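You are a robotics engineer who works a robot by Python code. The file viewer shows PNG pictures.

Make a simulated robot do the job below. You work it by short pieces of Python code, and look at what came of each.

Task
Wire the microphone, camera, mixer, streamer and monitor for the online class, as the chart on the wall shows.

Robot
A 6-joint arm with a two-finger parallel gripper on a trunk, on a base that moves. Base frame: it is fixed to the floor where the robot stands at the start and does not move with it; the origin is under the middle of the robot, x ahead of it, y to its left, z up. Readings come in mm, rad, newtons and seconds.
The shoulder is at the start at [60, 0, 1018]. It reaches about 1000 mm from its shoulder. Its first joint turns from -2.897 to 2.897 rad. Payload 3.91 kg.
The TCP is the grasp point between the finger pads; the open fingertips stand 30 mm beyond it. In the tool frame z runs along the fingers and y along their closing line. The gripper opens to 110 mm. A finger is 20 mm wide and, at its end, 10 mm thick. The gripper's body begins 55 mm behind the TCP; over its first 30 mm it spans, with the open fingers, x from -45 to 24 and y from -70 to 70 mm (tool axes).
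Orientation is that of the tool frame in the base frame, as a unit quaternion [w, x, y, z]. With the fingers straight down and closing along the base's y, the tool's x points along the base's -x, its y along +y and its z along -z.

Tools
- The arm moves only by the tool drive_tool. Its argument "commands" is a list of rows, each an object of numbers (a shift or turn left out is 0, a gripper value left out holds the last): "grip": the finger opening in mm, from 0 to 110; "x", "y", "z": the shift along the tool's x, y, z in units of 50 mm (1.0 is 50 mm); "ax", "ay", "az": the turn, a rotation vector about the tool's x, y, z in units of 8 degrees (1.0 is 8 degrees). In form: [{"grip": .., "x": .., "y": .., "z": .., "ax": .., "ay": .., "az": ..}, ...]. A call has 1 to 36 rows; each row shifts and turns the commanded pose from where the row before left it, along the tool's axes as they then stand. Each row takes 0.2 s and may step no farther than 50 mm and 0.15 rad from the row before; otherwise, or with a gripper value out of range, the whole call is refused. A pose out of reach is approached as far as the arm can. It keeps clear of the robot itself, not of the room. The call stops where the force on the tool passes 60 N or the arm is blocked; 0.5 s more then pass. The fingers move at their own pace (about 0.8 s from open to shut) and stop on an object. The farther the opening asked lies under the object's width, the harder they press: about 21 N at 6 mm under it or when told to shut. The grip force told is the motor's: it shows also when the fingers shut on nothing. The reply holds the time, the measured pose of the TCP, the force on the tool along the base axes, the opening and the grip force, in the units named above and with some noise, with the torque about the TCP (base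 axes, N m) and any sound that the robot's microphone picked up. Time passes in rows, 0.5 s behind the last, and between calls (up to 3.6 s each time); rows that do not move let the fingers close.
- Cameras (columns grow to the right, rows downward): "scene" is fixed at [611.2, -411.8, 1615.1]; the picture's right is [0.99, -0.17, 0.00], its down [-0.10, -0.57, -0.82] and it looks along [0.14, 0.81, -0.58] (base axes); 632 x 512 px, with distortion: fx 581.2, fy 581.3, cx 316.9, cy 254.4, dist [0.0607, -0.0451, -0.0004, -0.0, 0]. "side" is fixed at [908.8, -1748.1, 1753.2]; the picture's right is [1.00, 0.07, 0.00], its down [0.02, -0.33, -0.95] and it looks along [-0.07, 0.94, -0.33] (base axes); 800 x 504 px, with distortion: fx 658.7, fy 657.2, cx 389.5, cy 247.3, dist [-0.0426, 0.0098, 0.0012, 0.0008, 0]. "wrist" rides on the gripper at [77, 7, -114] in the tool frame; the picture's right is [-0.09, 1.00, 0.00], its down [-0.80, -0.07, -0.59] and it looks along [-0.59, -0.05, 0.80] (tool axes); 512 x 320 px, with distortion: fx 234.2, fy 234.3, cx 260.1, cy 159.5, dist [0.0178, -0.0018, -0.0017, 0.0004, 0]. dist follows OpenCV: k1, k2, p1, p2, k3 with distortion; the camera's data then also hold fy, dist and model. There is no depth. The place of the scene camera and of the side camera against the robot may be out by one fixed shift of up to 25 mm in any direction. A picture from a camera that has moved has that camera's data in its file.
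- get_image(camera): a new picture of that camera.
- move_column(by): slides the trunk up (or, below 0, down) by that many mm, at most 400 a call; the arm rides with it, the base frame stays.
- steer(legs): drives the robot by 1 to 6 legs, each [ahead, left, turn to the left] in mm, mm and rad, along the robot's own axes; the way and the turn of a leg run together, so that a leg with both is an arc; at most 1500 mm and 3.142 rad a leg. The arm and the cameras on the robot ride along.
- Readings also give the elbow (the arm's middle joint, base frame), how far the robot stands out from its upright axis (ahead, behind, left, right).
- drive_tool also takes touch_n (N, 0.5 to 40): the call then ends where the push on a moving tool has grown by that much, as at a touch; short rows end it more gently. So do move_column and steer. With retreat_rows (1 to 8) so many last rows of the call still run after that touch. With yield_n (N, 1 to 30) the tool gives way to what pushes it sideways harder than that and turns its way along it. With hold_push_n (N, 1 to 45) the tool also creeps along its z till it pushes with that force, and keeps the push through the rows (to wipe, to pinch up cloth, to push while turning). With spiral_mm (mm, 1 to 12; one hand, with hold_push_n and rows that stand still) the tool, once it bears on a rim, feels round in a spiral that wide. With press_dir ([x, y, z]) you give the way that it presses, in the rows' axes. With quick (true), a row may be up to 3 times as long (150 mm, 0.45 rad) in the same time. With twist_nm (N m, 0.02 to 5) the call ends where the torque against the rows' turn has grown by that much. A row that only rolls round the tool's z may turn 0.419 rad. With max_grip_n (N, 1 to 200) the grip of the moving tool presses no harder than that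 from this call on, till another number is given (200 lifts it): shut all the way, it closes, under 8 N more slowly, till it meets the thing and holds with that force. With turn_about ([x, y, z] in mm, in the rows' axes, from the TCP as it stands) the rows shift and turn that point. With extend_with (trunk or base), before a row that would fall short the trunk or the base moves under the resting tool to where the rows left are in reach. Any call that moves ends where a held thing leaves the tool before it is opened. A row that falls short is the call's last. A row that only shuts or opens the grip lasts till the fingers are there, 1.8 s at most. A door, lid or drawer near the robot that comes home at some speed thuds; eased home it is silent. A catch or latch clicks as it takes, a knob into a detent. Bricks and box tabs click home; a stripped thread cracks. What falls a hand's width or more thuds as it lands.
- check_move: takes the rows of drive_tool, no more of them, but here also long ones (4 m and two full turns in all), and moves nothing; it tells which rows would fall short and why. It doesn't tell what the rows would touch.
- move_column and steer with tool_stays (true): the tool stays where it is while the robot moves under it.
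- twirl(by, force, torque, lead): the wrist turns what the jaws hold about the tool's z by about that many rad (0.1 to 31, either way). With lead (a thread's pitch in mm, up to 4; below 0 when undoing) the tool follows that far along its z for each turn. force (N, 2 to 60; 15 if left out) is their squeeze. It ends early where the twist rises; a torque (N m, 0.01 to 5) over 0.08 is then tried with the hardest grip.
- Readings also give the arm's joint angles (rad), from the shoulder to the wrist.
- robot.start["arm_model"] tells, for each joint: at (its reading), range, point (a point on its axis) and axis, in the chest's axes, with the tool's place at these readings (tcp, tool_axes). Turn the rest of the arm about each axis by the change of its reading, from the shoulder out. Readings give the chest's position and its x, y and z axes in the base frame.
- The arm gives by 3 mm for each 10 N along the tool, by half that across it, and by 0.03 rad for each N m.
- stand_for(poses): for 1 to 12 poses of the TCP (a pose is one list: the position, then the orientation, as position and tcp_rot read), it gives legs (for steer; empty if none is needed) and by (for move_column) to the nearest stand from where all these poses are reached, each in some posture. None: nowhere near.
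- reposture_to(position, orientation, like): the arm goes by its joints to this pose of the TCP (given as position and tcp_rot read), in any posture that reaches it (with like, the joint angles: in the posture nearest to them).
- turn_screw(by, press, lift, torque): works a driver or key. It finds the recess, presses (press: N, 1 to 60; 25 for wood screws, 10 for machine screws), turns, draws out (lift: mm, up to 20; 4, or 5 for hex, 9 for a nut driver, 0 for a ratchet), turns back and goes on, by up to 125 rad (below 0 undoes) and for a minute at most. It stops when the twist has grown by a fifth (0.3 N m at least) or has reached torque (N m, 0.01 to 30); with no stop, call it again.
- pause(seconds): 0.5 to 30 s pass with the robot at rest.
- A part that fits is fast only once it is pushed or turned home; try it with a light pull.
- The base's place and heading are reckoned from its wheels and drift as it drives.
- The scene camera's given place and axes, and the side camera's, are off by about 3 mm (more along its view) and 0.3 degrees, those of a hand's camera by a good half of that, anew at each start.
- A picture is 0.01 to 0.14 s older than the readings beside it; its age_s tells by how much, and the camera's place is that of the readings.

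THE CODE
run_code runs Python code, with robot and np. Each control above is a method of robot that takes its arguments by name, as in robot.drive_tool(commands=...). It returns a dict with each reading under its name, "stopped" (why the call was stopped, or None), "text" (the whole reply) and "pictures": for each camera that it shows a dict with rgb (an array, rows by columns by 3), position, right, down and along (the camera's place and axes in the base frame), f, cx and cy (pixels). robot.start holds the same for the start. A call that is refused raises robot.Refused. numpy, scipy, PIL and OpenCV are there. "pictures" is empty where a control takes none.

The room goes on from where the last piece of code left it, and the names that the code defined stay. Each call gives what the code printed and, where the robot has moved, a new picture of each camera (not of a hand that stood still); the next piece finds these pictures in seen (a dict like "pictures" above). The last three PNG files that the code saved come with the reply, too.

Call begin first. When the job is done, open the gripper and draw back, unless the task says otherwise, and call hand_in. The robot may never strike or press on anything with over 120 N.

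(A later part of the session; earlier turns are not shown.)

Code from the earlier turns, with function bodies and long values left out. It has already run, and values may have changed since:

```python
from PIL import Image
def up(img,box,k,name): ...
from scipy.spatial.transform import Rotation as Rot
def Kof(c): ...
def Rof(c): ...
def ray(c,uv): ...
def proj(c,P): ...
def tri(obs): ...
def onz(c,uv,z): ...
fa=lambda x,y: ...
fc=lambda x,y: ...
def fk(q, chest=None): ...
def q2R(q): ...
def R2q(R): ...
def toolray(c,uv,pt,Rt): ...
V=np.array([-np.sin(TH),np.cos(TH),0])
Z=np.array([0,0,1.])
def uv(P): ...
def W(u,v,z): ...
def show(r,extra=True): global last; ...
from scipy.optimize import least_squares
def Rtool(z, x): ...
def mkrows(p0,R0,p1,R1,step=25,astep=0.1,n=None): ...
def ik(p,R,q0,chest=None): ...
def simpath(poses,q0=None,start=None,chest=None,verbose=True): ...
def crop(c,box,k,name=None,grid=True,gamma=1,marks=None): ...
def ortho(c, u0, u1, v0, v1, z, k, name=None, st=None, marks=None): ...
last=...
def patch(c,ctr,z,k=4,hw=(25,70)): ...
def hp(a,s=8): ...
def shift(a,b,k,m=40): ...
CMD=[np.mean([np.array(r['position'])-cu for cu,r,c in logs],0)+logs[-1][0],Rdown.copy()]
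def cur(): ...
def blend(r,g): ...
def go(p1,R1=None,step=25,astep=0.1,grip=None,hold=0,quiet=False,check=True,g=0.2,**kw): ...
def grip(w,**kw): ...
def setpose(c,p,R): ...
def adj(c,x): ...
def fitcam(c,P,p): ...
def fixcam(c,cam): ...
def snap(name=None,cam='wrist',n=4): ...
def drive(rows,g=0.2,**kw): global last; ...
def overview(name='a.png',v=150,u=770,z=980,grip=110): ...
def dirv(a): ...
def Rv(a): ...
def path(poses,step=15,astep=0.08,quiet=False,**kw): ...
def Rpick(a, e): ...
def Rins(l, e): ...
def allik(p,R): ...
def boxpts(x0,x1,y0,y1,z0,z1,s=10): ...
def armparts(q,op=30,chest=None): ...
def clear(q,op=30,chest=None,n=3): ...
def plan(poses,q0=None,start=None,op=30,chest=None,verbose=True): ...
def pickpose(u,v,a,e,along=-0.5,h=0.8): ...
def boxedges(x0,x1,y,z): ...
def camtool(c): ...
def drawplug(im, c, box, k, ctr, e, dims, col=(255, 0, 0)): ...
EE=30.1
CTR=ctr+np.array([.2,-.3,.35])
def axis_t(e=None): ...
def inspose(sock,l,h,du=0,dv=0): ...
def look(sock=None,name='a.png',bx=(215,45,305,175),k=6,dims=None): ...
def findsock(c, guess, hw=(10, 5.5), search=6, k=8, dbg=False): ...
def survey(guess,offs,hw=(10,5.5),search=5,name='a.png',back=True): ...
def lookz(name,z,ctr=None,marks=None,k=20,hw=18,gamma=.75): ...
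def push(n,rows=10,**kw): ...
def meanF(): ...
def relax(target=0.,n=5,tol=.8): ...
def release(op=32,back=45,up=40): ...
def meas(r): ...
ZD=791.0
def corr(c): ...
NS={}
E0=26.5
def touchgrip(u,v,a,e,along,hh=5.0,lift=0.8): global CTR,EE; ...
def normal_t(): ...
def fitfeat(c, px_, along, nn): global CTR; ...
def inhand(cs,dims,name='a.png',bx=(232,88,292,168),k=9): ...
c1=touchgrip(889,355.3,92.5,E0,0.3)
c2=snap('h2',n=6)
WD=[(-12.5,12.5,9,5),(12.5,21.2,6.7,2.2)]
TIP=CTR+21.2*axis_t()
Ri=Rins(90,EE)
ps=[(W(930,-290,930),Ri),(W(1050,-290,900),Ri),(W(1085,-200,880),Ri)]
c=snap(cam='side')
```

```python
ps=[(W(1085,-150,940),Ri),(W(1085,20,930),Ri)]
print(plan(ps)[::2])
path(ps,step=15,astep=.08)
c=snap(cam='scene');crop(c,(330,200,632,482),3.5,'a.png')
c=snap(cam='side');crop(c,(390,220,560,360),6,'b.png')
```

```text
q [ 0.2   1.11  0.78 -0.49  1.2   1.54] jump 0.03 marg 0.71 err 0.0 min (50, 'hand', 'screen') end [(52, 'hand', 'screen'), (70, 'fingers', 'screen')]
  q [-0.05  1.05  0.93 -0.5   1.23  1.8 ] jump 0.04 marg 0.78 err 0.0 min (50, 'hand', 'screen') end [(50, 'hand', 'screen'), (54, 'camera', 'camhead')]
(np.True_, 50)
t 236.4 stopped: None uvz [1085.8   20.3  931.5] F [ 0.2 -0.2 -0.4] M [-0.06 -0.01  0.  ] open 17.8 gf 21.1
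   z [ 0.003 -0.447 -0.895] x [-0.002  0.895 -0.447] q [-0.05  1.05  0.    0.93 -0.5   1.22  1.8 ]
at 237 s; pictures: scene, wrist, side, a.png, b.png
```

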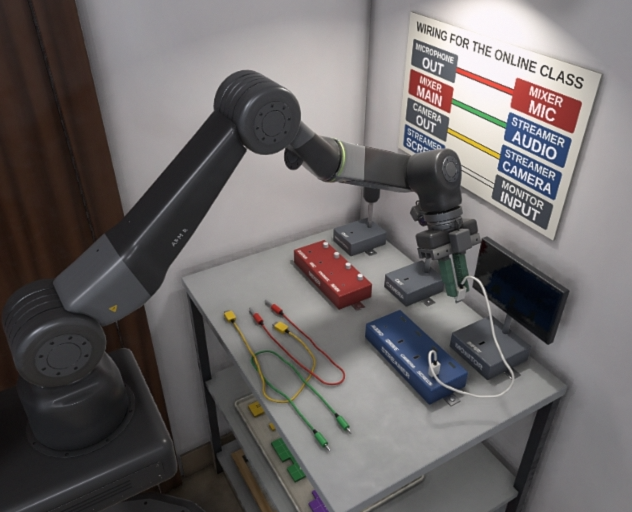

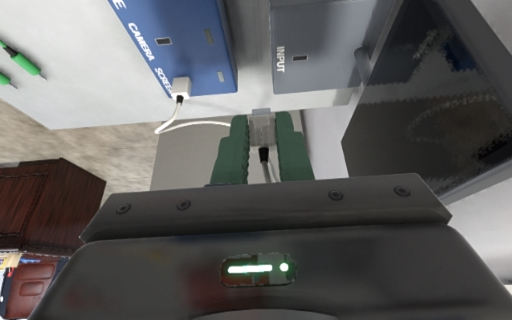

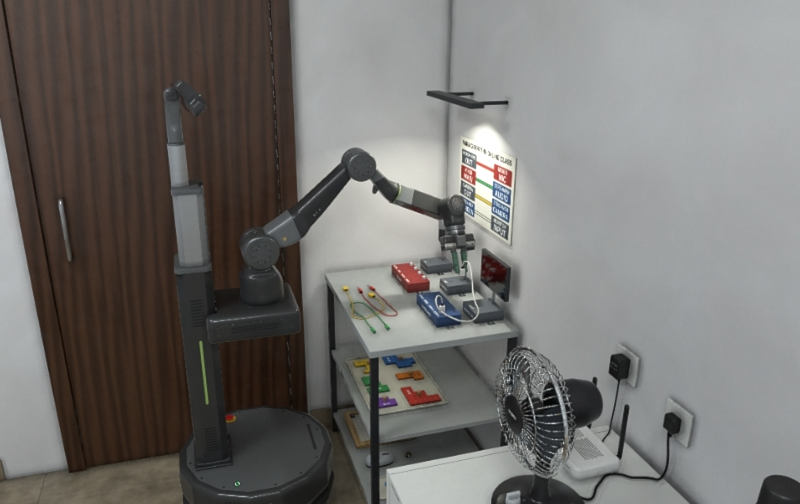

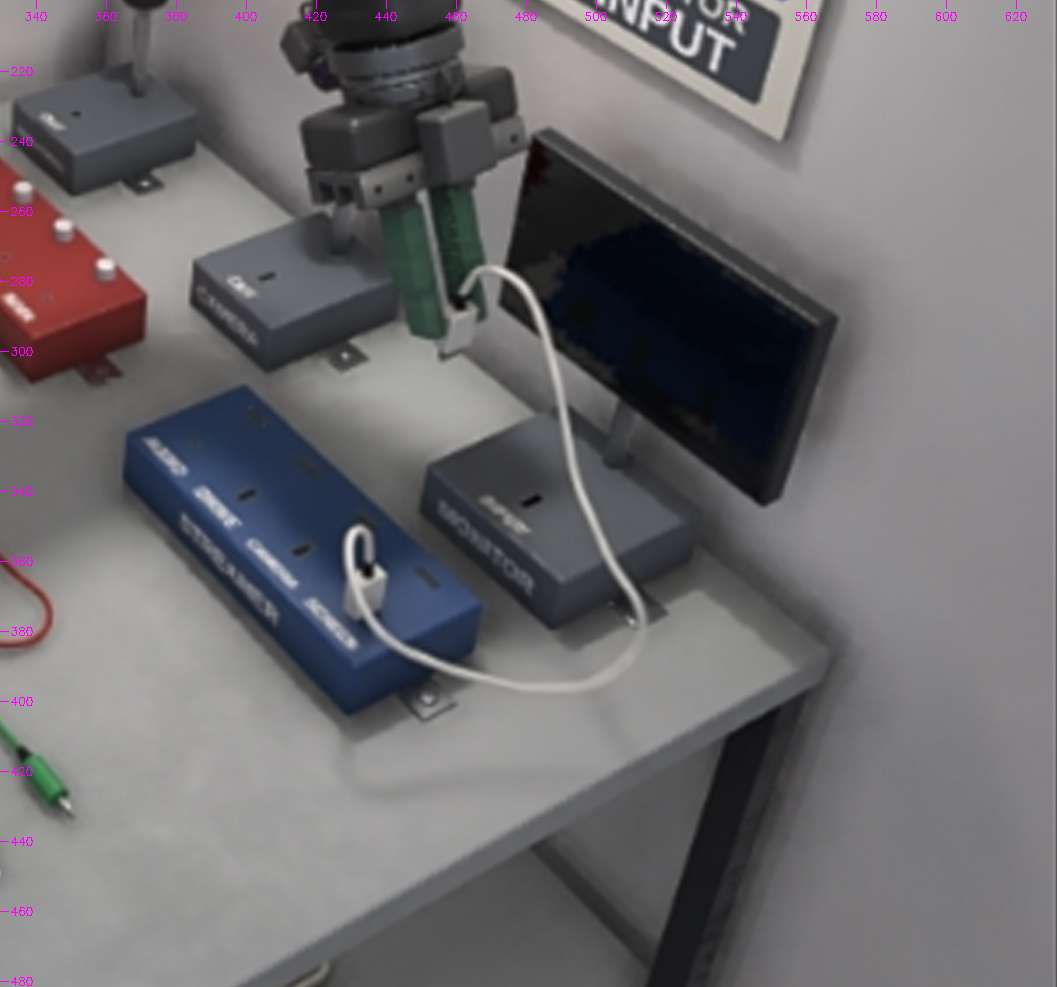

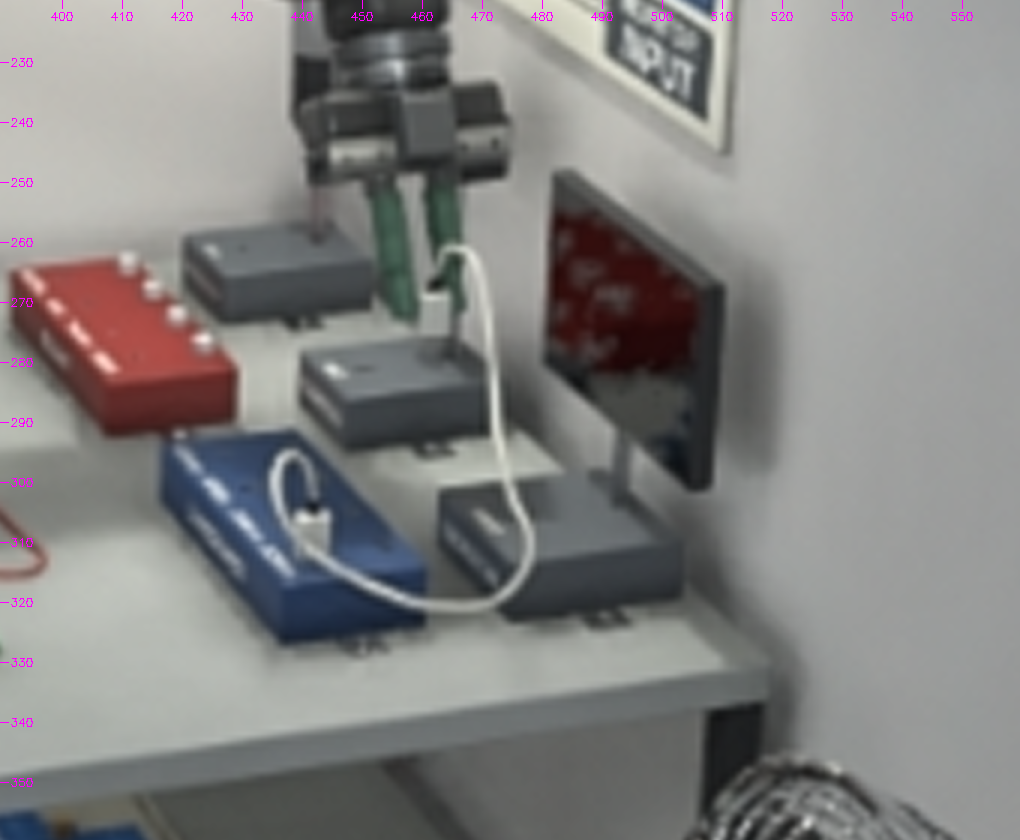

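```python
cw=snap('m1');cs=snap(cam='scene');cd=snap(cam='side')
print(uv(tri([(cw,(342,142.5)),(cs,(547.3,343.5))])[0]),uv(tri([(cw,(342,142.5)),(cd,(504.5,301))])[0]))
print('bottom edge',[uv(onz(cw,p,841)).round(1) for p in [(342,142.5),(373,68),(401,2)]])
ps=[inspose(NS['INPUT'],90,50,du=-30),inspose(NS['INPUT'],90,20,du=-20,dv=-10)]
print(plan(ps)[::2])
path(ps,step=8,touch_n=4)
c=snap('m2');print('bottom edge');crop(c,(200,0,512,200),4,'a.png',marks=proj(c,[W(*NS['INPUT']),W(1188,-134,841),W(1188,-60,841),W(1188,0,841)]),gamma=.7)
cs=snap(cam='scene');crop(cs,(380,170,600,400),4,'b.png')
```

```text
[1185.909 -133.896  842.859] [1185.606 -133.518  842.896]
bottom edge [array([1186.8, -136.9,  841. ]), array([1183.9,  -11. ,  841. ]), array([1183. ,   43.4,  841. ])]
  q [ 0.01  1.14  0.88 -0.51  1.17  1.78] jump 0.03 marg 0.80 err 0.0 min (36, 'hand', 'screen') end [(36, 'hand', 'screen'), (51, 'camera', 'camhead')]
  q [ 0.02  1.21  0.83 -0.51  1.14  1.77] jump 0.03 marg 0.80 err 0.0 min (26, 'hand', 'screen') end [(26, 'hand', 'screen'), (37, 'flange', 'screen')]
(np.True_, 26)
t 241.7 stopped: None uvz [1109.1  -29.4  854.1] F [-0.4 -0.7 -0.8] M [ 0.    0.   -0.03] open 17.8 gf 21.0
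   z [ 0.002 -0.445 -0.895] x [-0.001  0.895 -0.445] q [ 0.02  1.2   0.    0.83 -0.51  1.14  1.77]
bottom edge
at 242 s; pictures: scene, wrist, side, a.png, b.png
```

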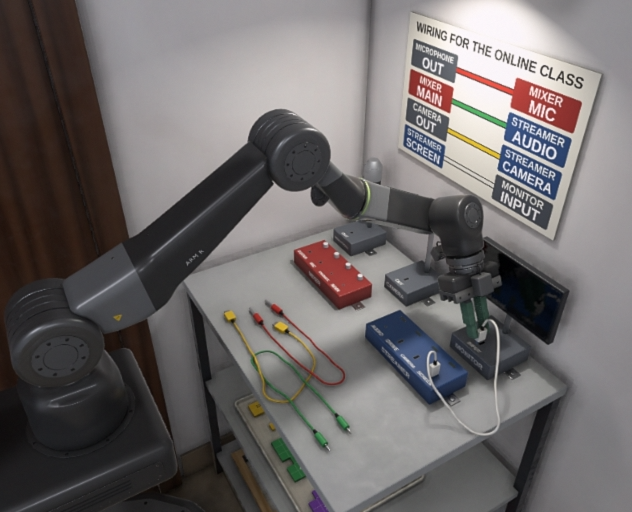

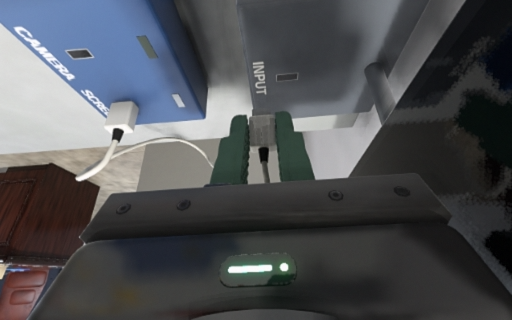

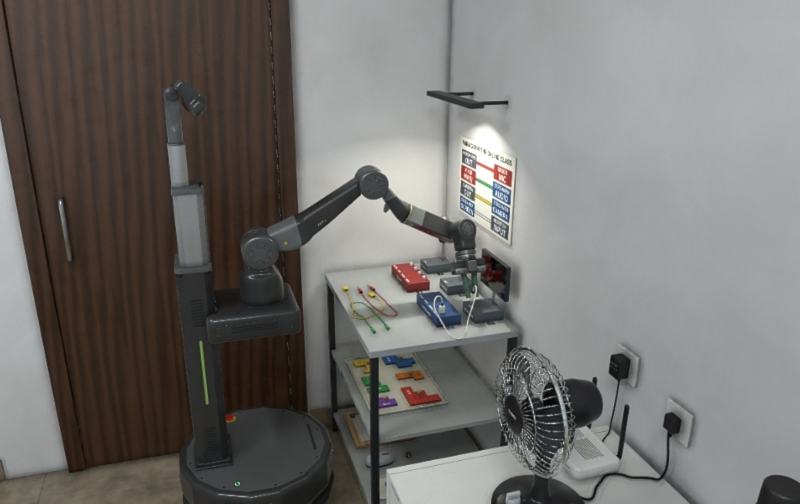

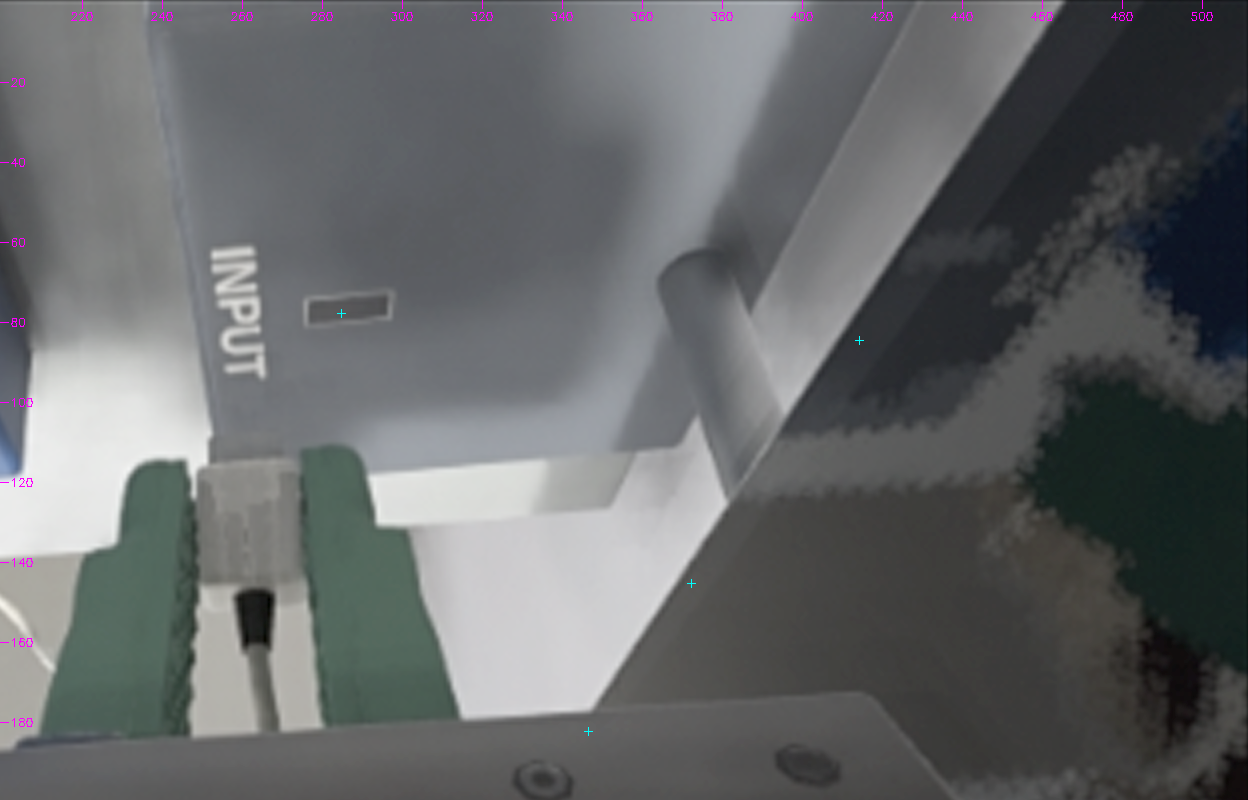

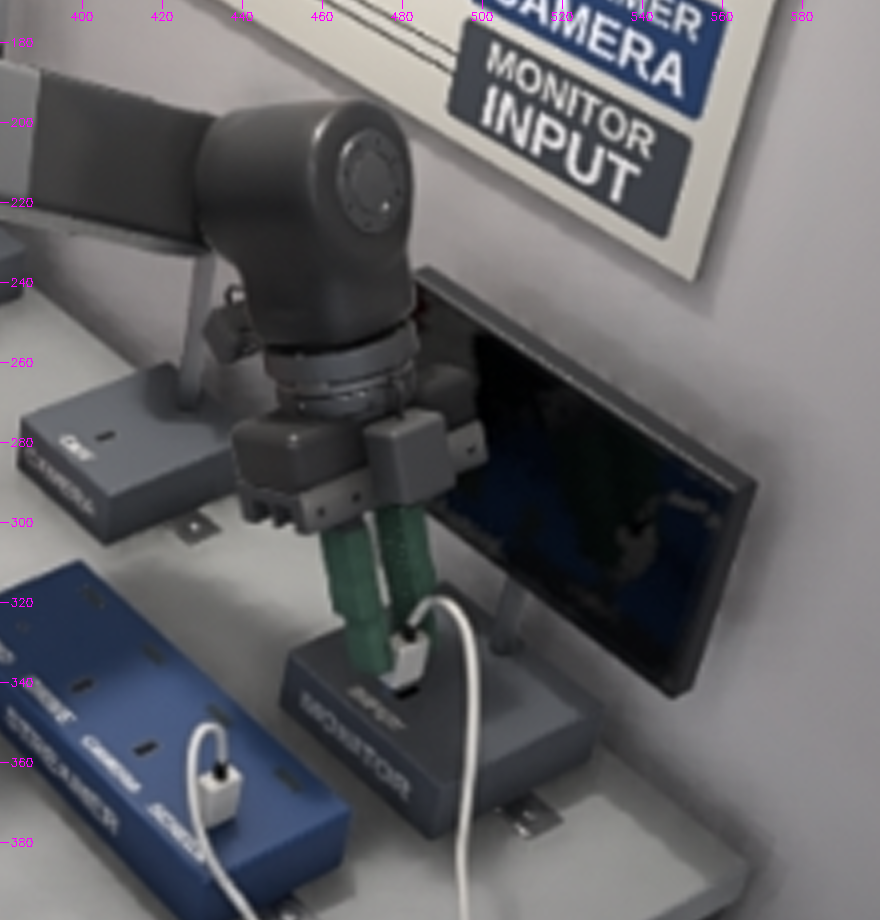

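```python
SK=uv(onz(c,(286.6,76.4),ZD));print(SK)
p,R=inspose(SK,90,12,du=-10,dv=-11);go(p,R,step=4,touch_n=3,quiet=True)
p,R=inspose(SK,90,8,du=0,dv=-11);r=go(p,R,step=1,touch_n=2.5)
if not r['stopped']:
    r=go(p-[0,0,14],R,step=1,touch_n=2,g=0)
    tz=uv(cur()[0]+cur()[1]@TIP)[2]
    c=lookz('a.png',tz,ctr=SK+[0,-5,0])
cd=snap(cam='side');crop(cd,(440,220,530,330),8,'b.png')
```

```text
[1129.403  -34.903  791.   ]
t 245.8 stopped: stopped in row 11: the force on the tool changed by as much as was asked; the commanded pose now lies on the row's line, as far along as the tool got uvz [1128.2  -27.9  843.4] F [-2.2 -1.4  0.5] M [ 0.03 -0.12  0.04] open 17.8 gf 21.1
   z [ 0.003 -0.447 -0.895] x [-0.001  0.895 -0.447] q [ 0.02  1.27  0.    0.72 -0.5   1.18  1.75]
   err [-1.5 -0.1  0.6] 0.18
at 246 s; pictures: scene, wrist, side, b.png
```

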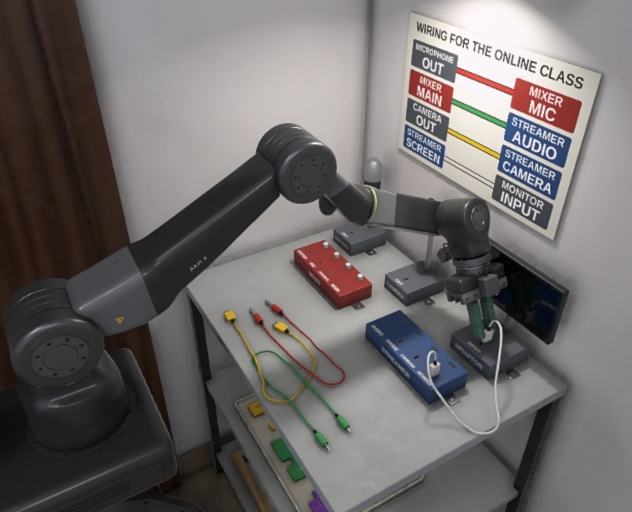

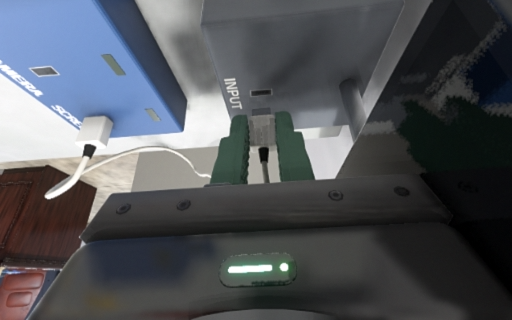

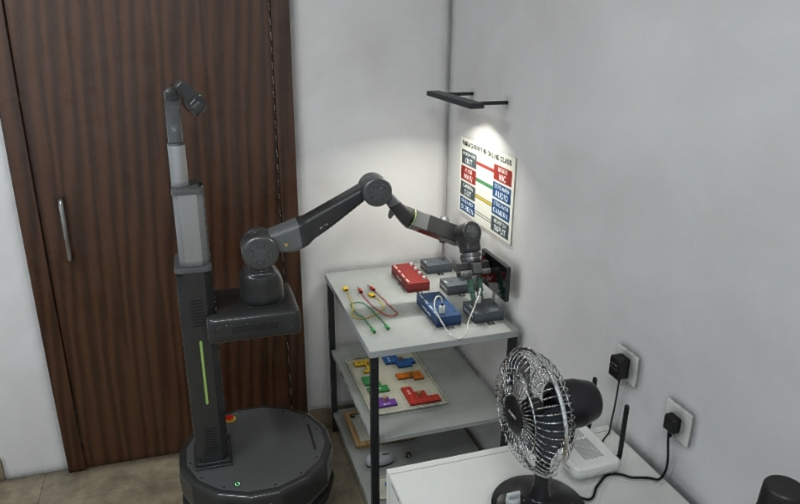

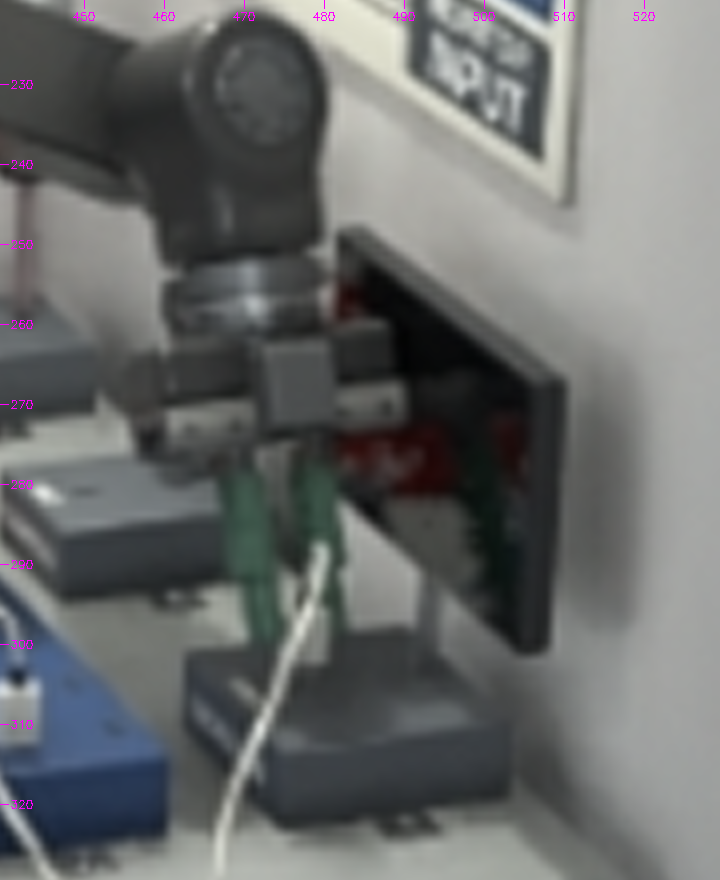

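```python
c0_=snap('t0',n=6);setpose(c0_,*cur());print('tip at touch',uv(cur()[0]+cur()[1]@TIP),'socket',findsock(c0_,SK,search=3)[1:3])
go(cur()[0]+W(-3,0,0),g=0);print(meanF())
def about_tip(Rn):
    p,R=cur();return p+R@TIP-Rn@TIP,Rn
Rt1=Rot.from_rotvec(-np.radians(1.5)*V).as_matrix()@cur()[1]
print('hand back moves',uv(-Rt1[:,2]*100+cur()[1][:,2]*100))
go(*about_tip(Rt1),g=0);print(meanF())
c=lookz('a.png',ZD,ctr=SK+[0,-5,0])
print(findsock(c,SK,search=3)[1:3])
crop(c,(380,120,512,260),6,'b.png',gamma=.6)
```

```text
tip at touch [1127.889  -45.966  799.621] socket (array([1128.778,  -36.528,  791.   ]), 0.6401405930519104)
t 246.3 stopped: None uvz [1124.1  -26.8  843. ] F [-0.1 -0.3 -0.3] M [-0.02 -0.03  0.01] open 17.8 gf 20.7
   z [ 0.002 -0.445 -0.895] x [-0.001  0.895 -0.445] q [ 0.02  1.26  0.    0.74 -0.51  1.17  1.76]
   err [-1.1  1.  -0.4] 0.15
[0.125 0.102 0.2  ]
hand back moves [-2.341 -0.    -0.032]
t 247.4 stopped: None uvz [1123.5  -27.   843.1] F [-0.3 -1.1 -0.8] M [-0.01  0.01  0.  ] open 17.8 gf 20.9
   z [ 0.022 -0.443 -0.896] x [ 0.011  0.897 -0.443] q [ 0.02  1.25  0.    0.78 -0.51  1.13  1.78]
   err [-0.6  0.8 -0.3] 0.32
[-0.152  0.273 -0.45 ]
tip [1124.89  -45.97  799.62]
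(array([1127.653,  -36.903,  791.   ]), 0.7498822212219238)
at 248 s; pictures: scene, wrist, side, a.png, b.png
```

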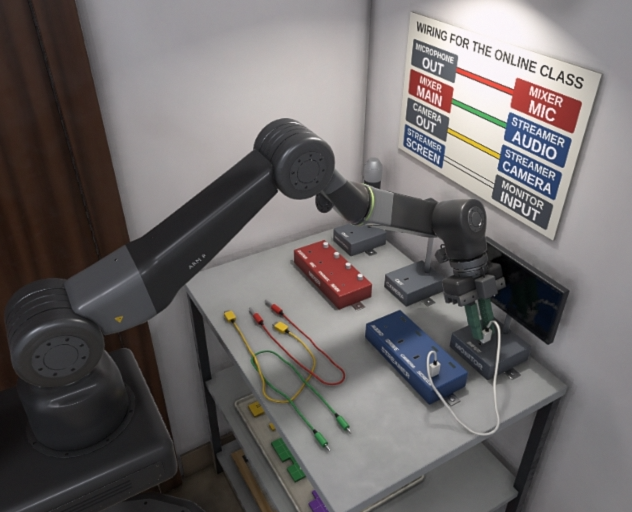

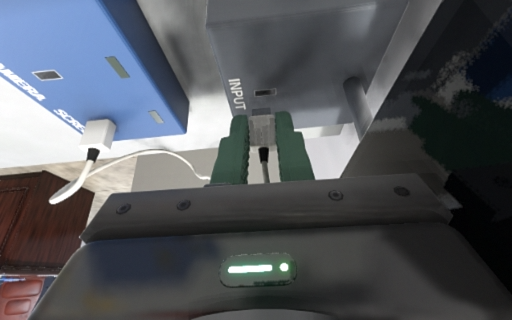

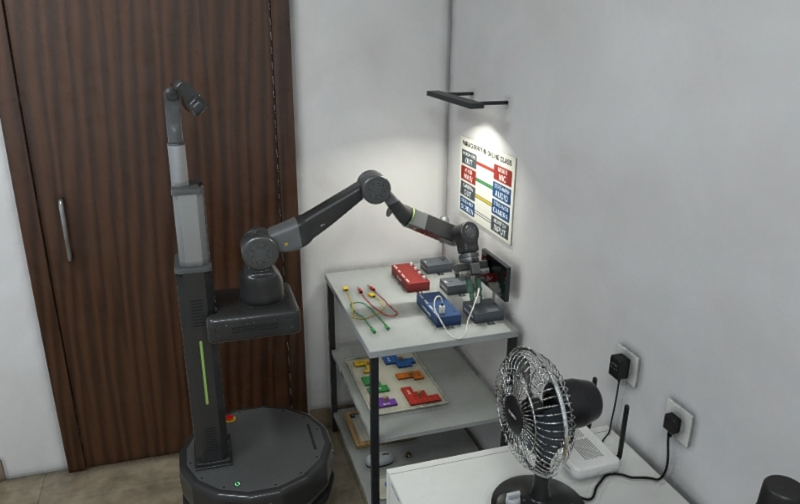

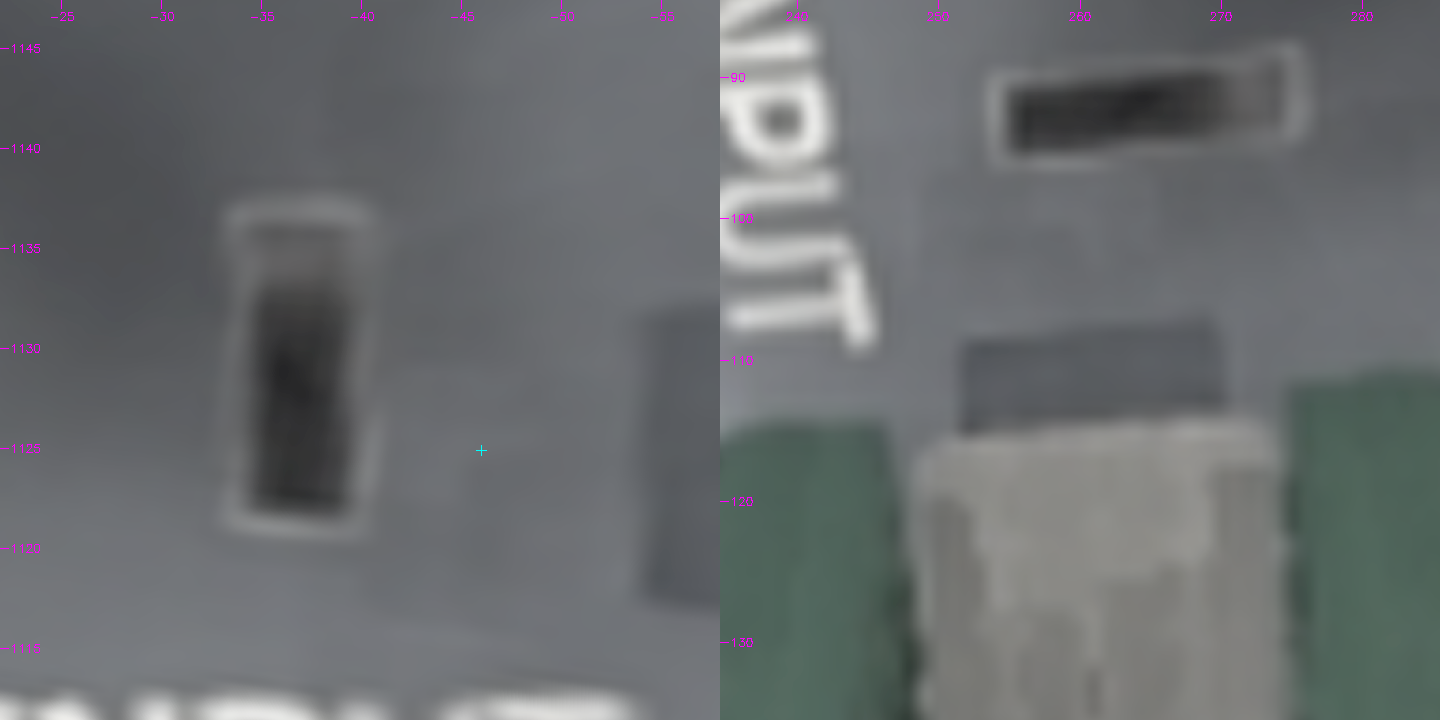

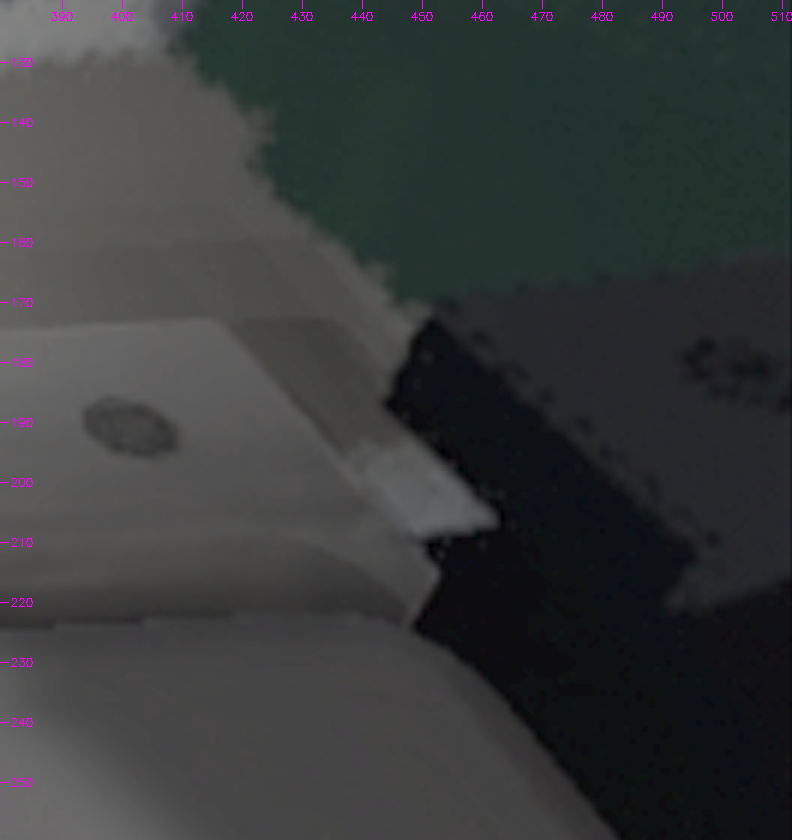

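```python
go(cur()[0]+W(3.7,-1,-2),step=1,touch_n=2.5,g=0);print(meanF())
r=go(cur()[0]-[0,0,12],step=1,touch_n=2,g=0)
tz=uv(cur()[0]+cur()[1]@TIP)[2]
c=lookz('a.png',tz,ctr=SK+[0,-5,0],marks=[uv(cur()[0]+cur()[1]@TIP),uv(cur()[0]+cur()[1]@(TIP+2.2*normal_t()))])
crop(c,(380,140,512,240),5,'b.png',gamma=.6)
```

```text
t 249.3 stopped: None uvz [1127.8  -29.9  841.4] F [-0.2 -0.  -0.1] M [0.   0.01 0.  ] open 17.8 gf 20.9
   z [ 0.02  -0.444 -0.896] x [ 0.011  0.896 -0.444] q [ 0.02  1.26  0.    0.75 -0.51  1.14  1.77]
   err [ 0. -1. -0.] 0.33
[ 0.162 -0.191 -0.46 ]
t 252.0 stopped: stopped in row 9: the force on the tool changed by as much as was asked; the commanded pose now lies on the row's line, as far along as the tool got uvz [1128.6  -29.3  833.8] F [-0.3 -0.6  0.1] M [0.04 0.   0.01] open 17.8 gf 20.7
   z [ 0.02  -0.444 -0.896] x [ 0.011  0.896 -0.444] q [ 0.02  1.27  0.    0.75 -0.51  1.13  1.78]
   err [ 0.8 -0.5  4.4] 0.33
tip [1128.59  -46.97  790.02]
at 252 s; pictures: scene, wrist, side, a.png, b.png
```

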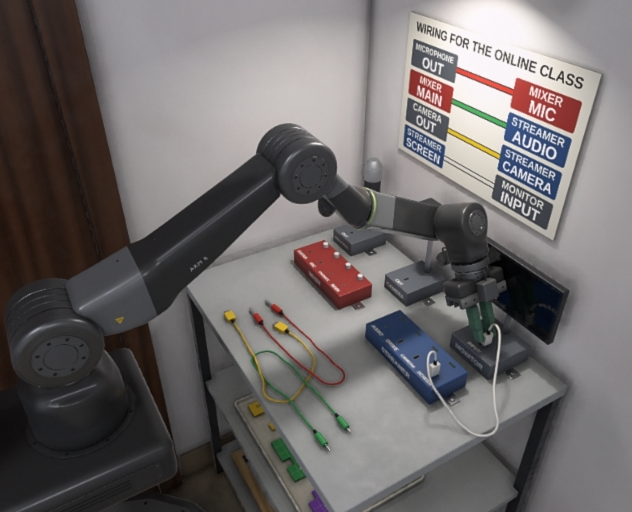

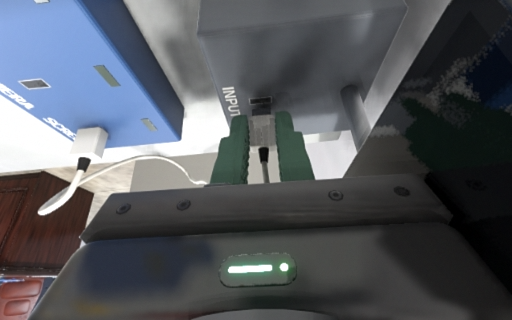

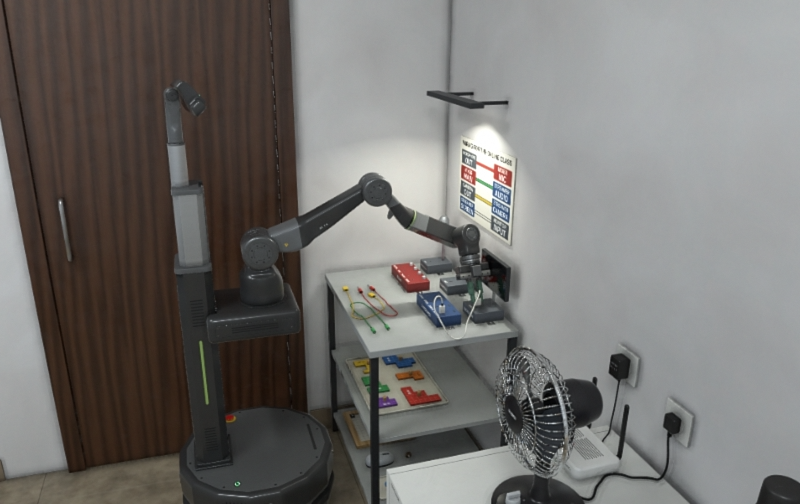

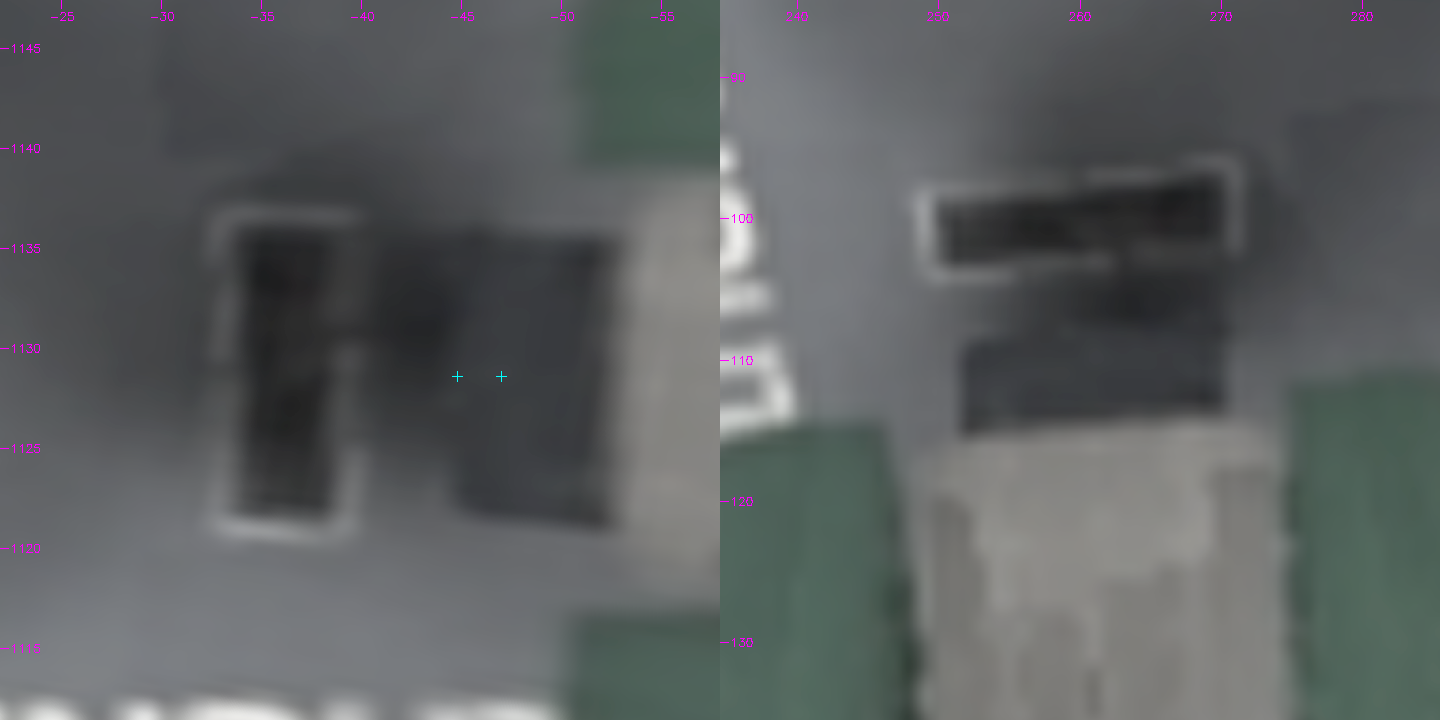

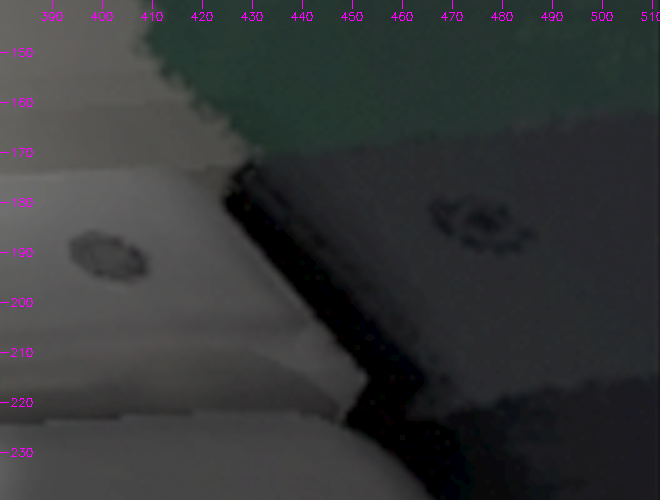

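```python
def shift_in(du,dv,zs,depth=6,tn=3.5,name='a.png'):
    go(cur()[0]+[0,0,3],g=0,quiet=True)
    go(cur()[0]+W(du,dv,0),step=3,g=0,quiet=True)
    r=go(cur()[0]-[0,0,3+depth],step=0.7,touch_n=tn,g=0)
    return lookz(name,zs)
c=shift_in(0.1,10.7,tz)
```

```text
t 256.4 stopped: stopped in row 11: the force on the tool changed by as much as was asked; the commanded pose now lies on the row's line, as far along as the tool got uvz [1128.6  -19.7  833.1] F [ 0.1 -1.4 -0.3] M [-0.09 -0.01  0.  ] open 17.8 gf 20.9
   z [ 0.023 -0.447 -0.894] x [ 0.01   0.895 -0.447] q [ 0.01  1.27  0.    0.75 -0.52  1.14  1.79]
   err [ 0.7 -1.6  5.3] 0.14
tip [1128.69  -36.27  789.32]
at 256 s; pictures: scene, wrist, side, a.png
```

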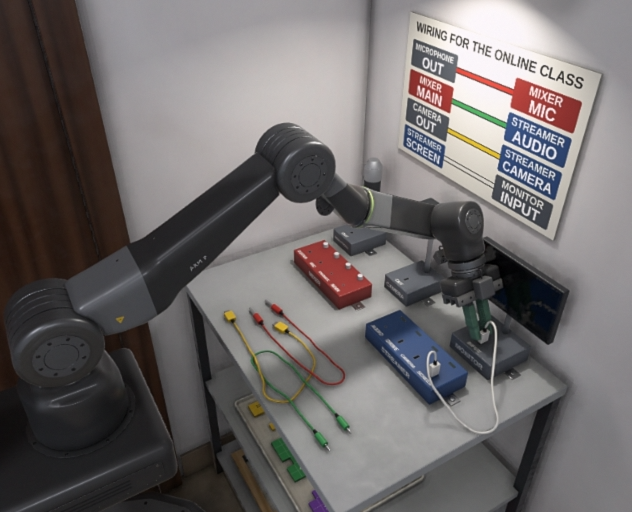

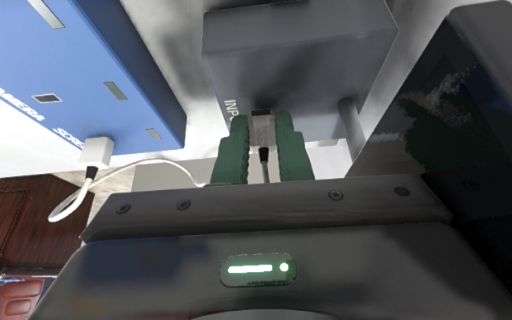

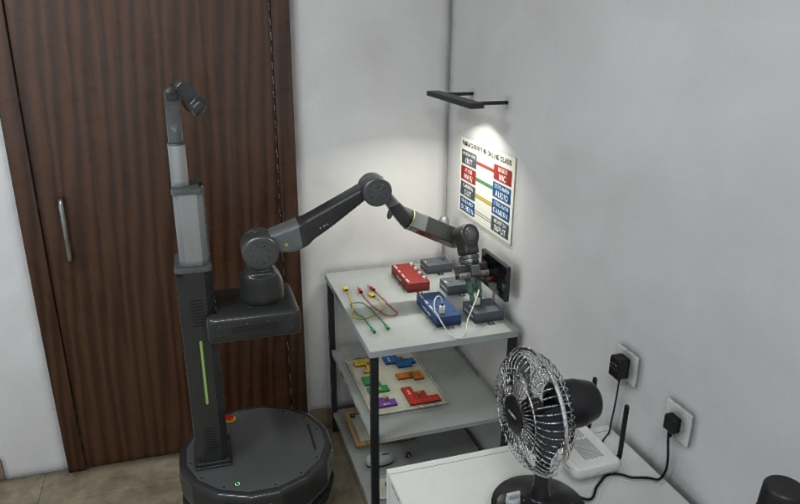

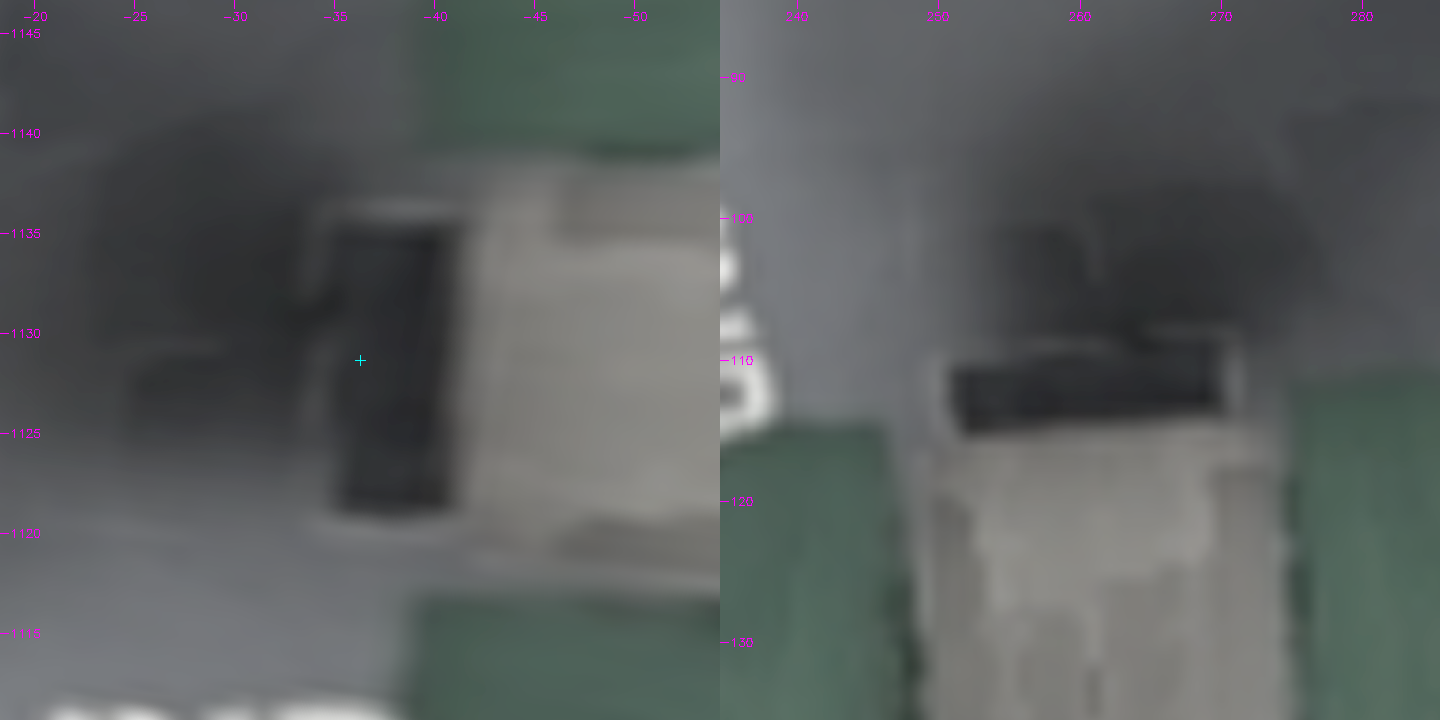

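```python
def push(n,rows=10,**kw):
    d=cur()[1].T@(-Z)
    r=drive([dict(x=0.) for _ in range(rows)],hold_push_n=n,press_dir=[float(x) for x in d],**kw)
    show(r,False);print('   tip',uv(cur()[0]+cur()[1]@TIP).round(1),'meanF',r.get('mean force'),'|',r['text'].split('\n')[-1][:300] if not r['text'].split('\n')[-1].startswith('chest') else '');return r
r=push(12,12)
c=lookz('a.png',tz)
```

```text
t 258.9 stopped: None uvz [1128.5  -18.6  825.8] F [-2.4 -2.  12.5] M [-0.31  0.14 -0.05] open 17.8 gf 20.8
   >> heard: snap
   tip [1129.2  -37.   782.1] meanF [-1.18, -2.17, 9.25] | heard: snap
tip [1129.22  -37.01  782.14]
at 259 s; pictures: scene, wrist, side, a.png
```

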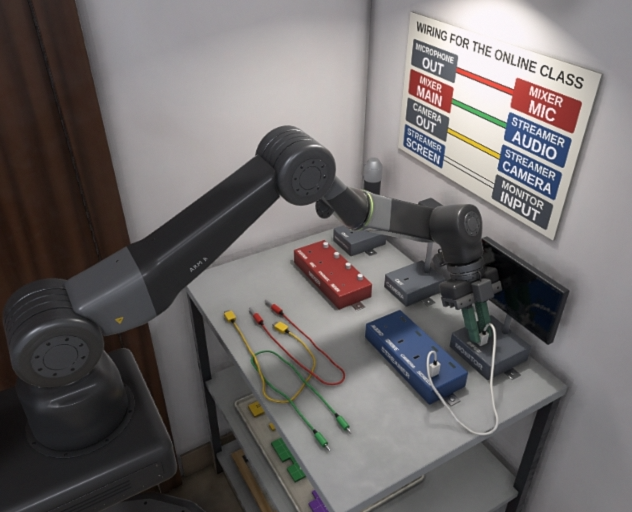

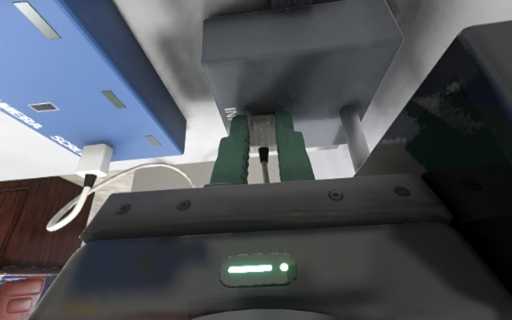

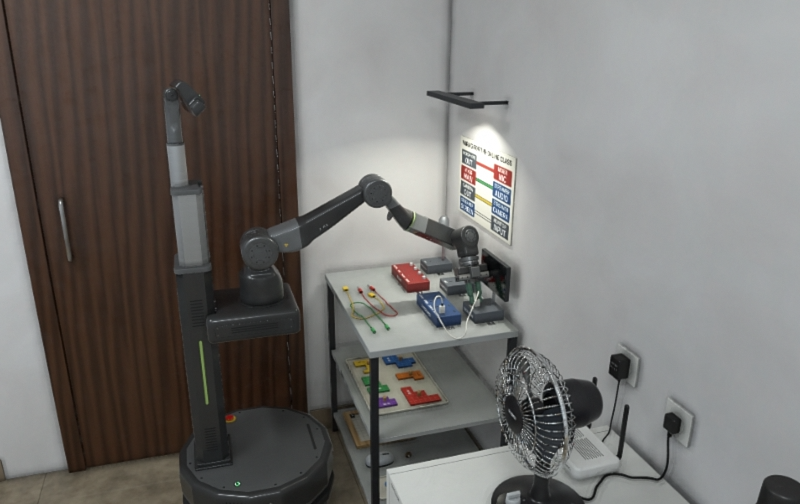

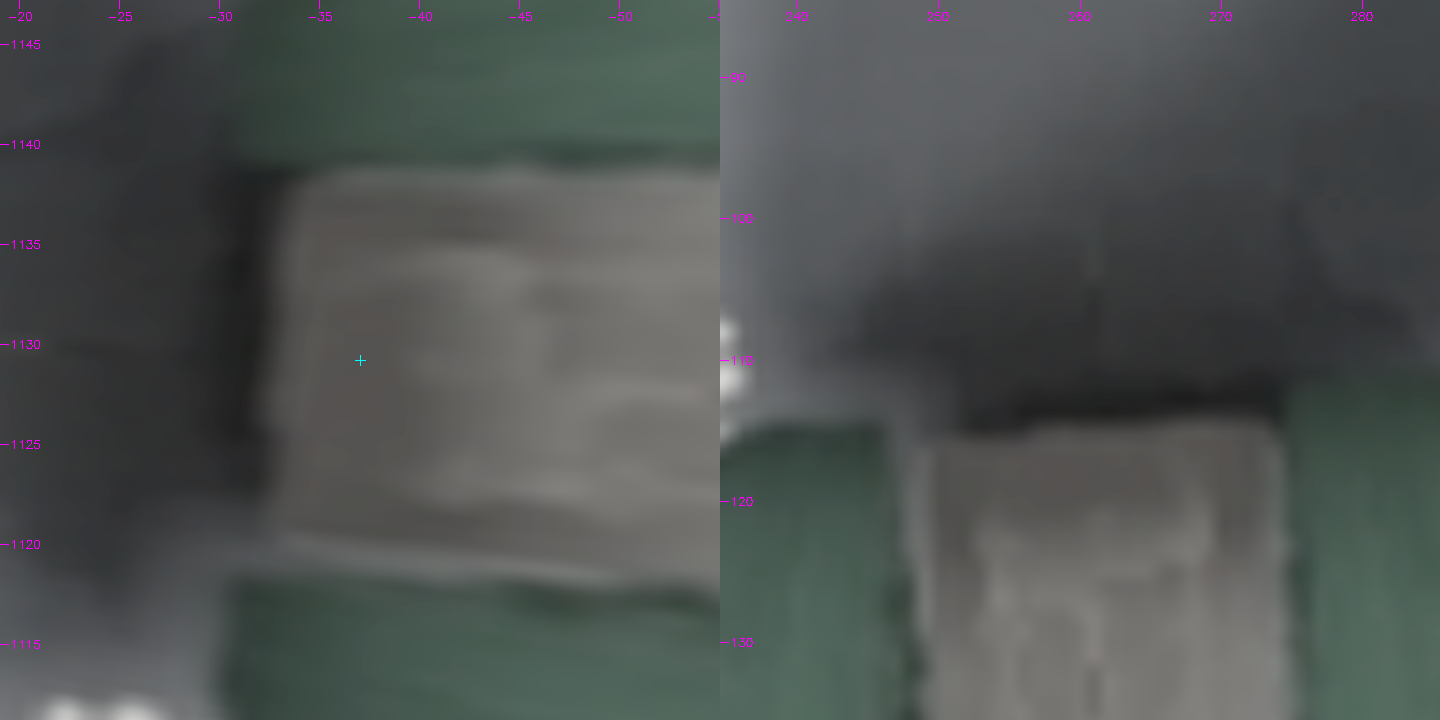

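```python
relax(0);relax(-3,n=3)
go(cur()[0]-[0,0,2.0],g=0,quiet=True,check=False);print('   F',meanF().round(1))
relax(0.5,n=2)
grip(36);CMD[0],CMD[1]=meas(last)
go(cur()[0]+W(-4,0,2),step=2,g=0,quiet=True)
ps=[(cur()[0]+W(0,12,38),cur()[1]),(cur()[0]+W(-25,25,70),cur()[1])]
print(plan(ps,op=36)[::2])
path(ps,step=6,touch_n=3)
c=snap('rel',n=6);crop(c,(200,10,340,150),6,'a.png',gamma=.8)
```

```text
F [-2.6 -1.5 12.7] z 825.8
   F [-1.3 -2.   6.7] z 825.8
   F [ 0.  -0.9  5. ] z 825.9
   F [0.7 0.3 2.7] z 825.9
   F [2.6 1.  0. ] z 826.0
   F [ 1.3 -0.4 -0.1] z 826.0
   F [ 0.3 -0.7 -2. ] z 826.0
   F [ 1.3  1.4 -3.6] z 826.0
   F [-0.1 -0.8  4.5]
   F [-0.4 -0.6  4.6] z 827.3
   F [-0.8 -0.9  4.2] z 827.3
t 270.0 stopped: None uvz [1128.4  -18.8  827.1] F [-0.2  0.2  0. ] M [0.03 0.02 0.04] open 35.9 gf 0.1
  q [-0.01  1.22  0.77 -0.51  1.18  1.78] jump 0.03 marg 0.74 err 0.0 min (12, 'hand', 'screen') end [(12, 'hand', 'screen'), (27, 'camera', 'camhead')]
  q [-0.03  1.11  0.9  -0.51  1.17  1.81] jump 0.07 marg 0.80 err 0.0 min (24, 'hand', 'screen') end [(37, 'hand', 'screen'), (42, 'camera', 'camhead')]
(np.True_, 12)
t 274.5 stopped: None uvz [1099.6    4.1  898.5] F [0.3 0.3 0.3] M [ 0.03  0.04 -0.03] open 35.9 gf 0.0
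   z [ 0.026 -0.447 -0.894] x [ 0.009  0.894 -0.447] q [-0.02  1.11  0.    0.91 -0.51  1.16  1.81]
at 274 s; pictures: scene, wrist, side, a.png
```

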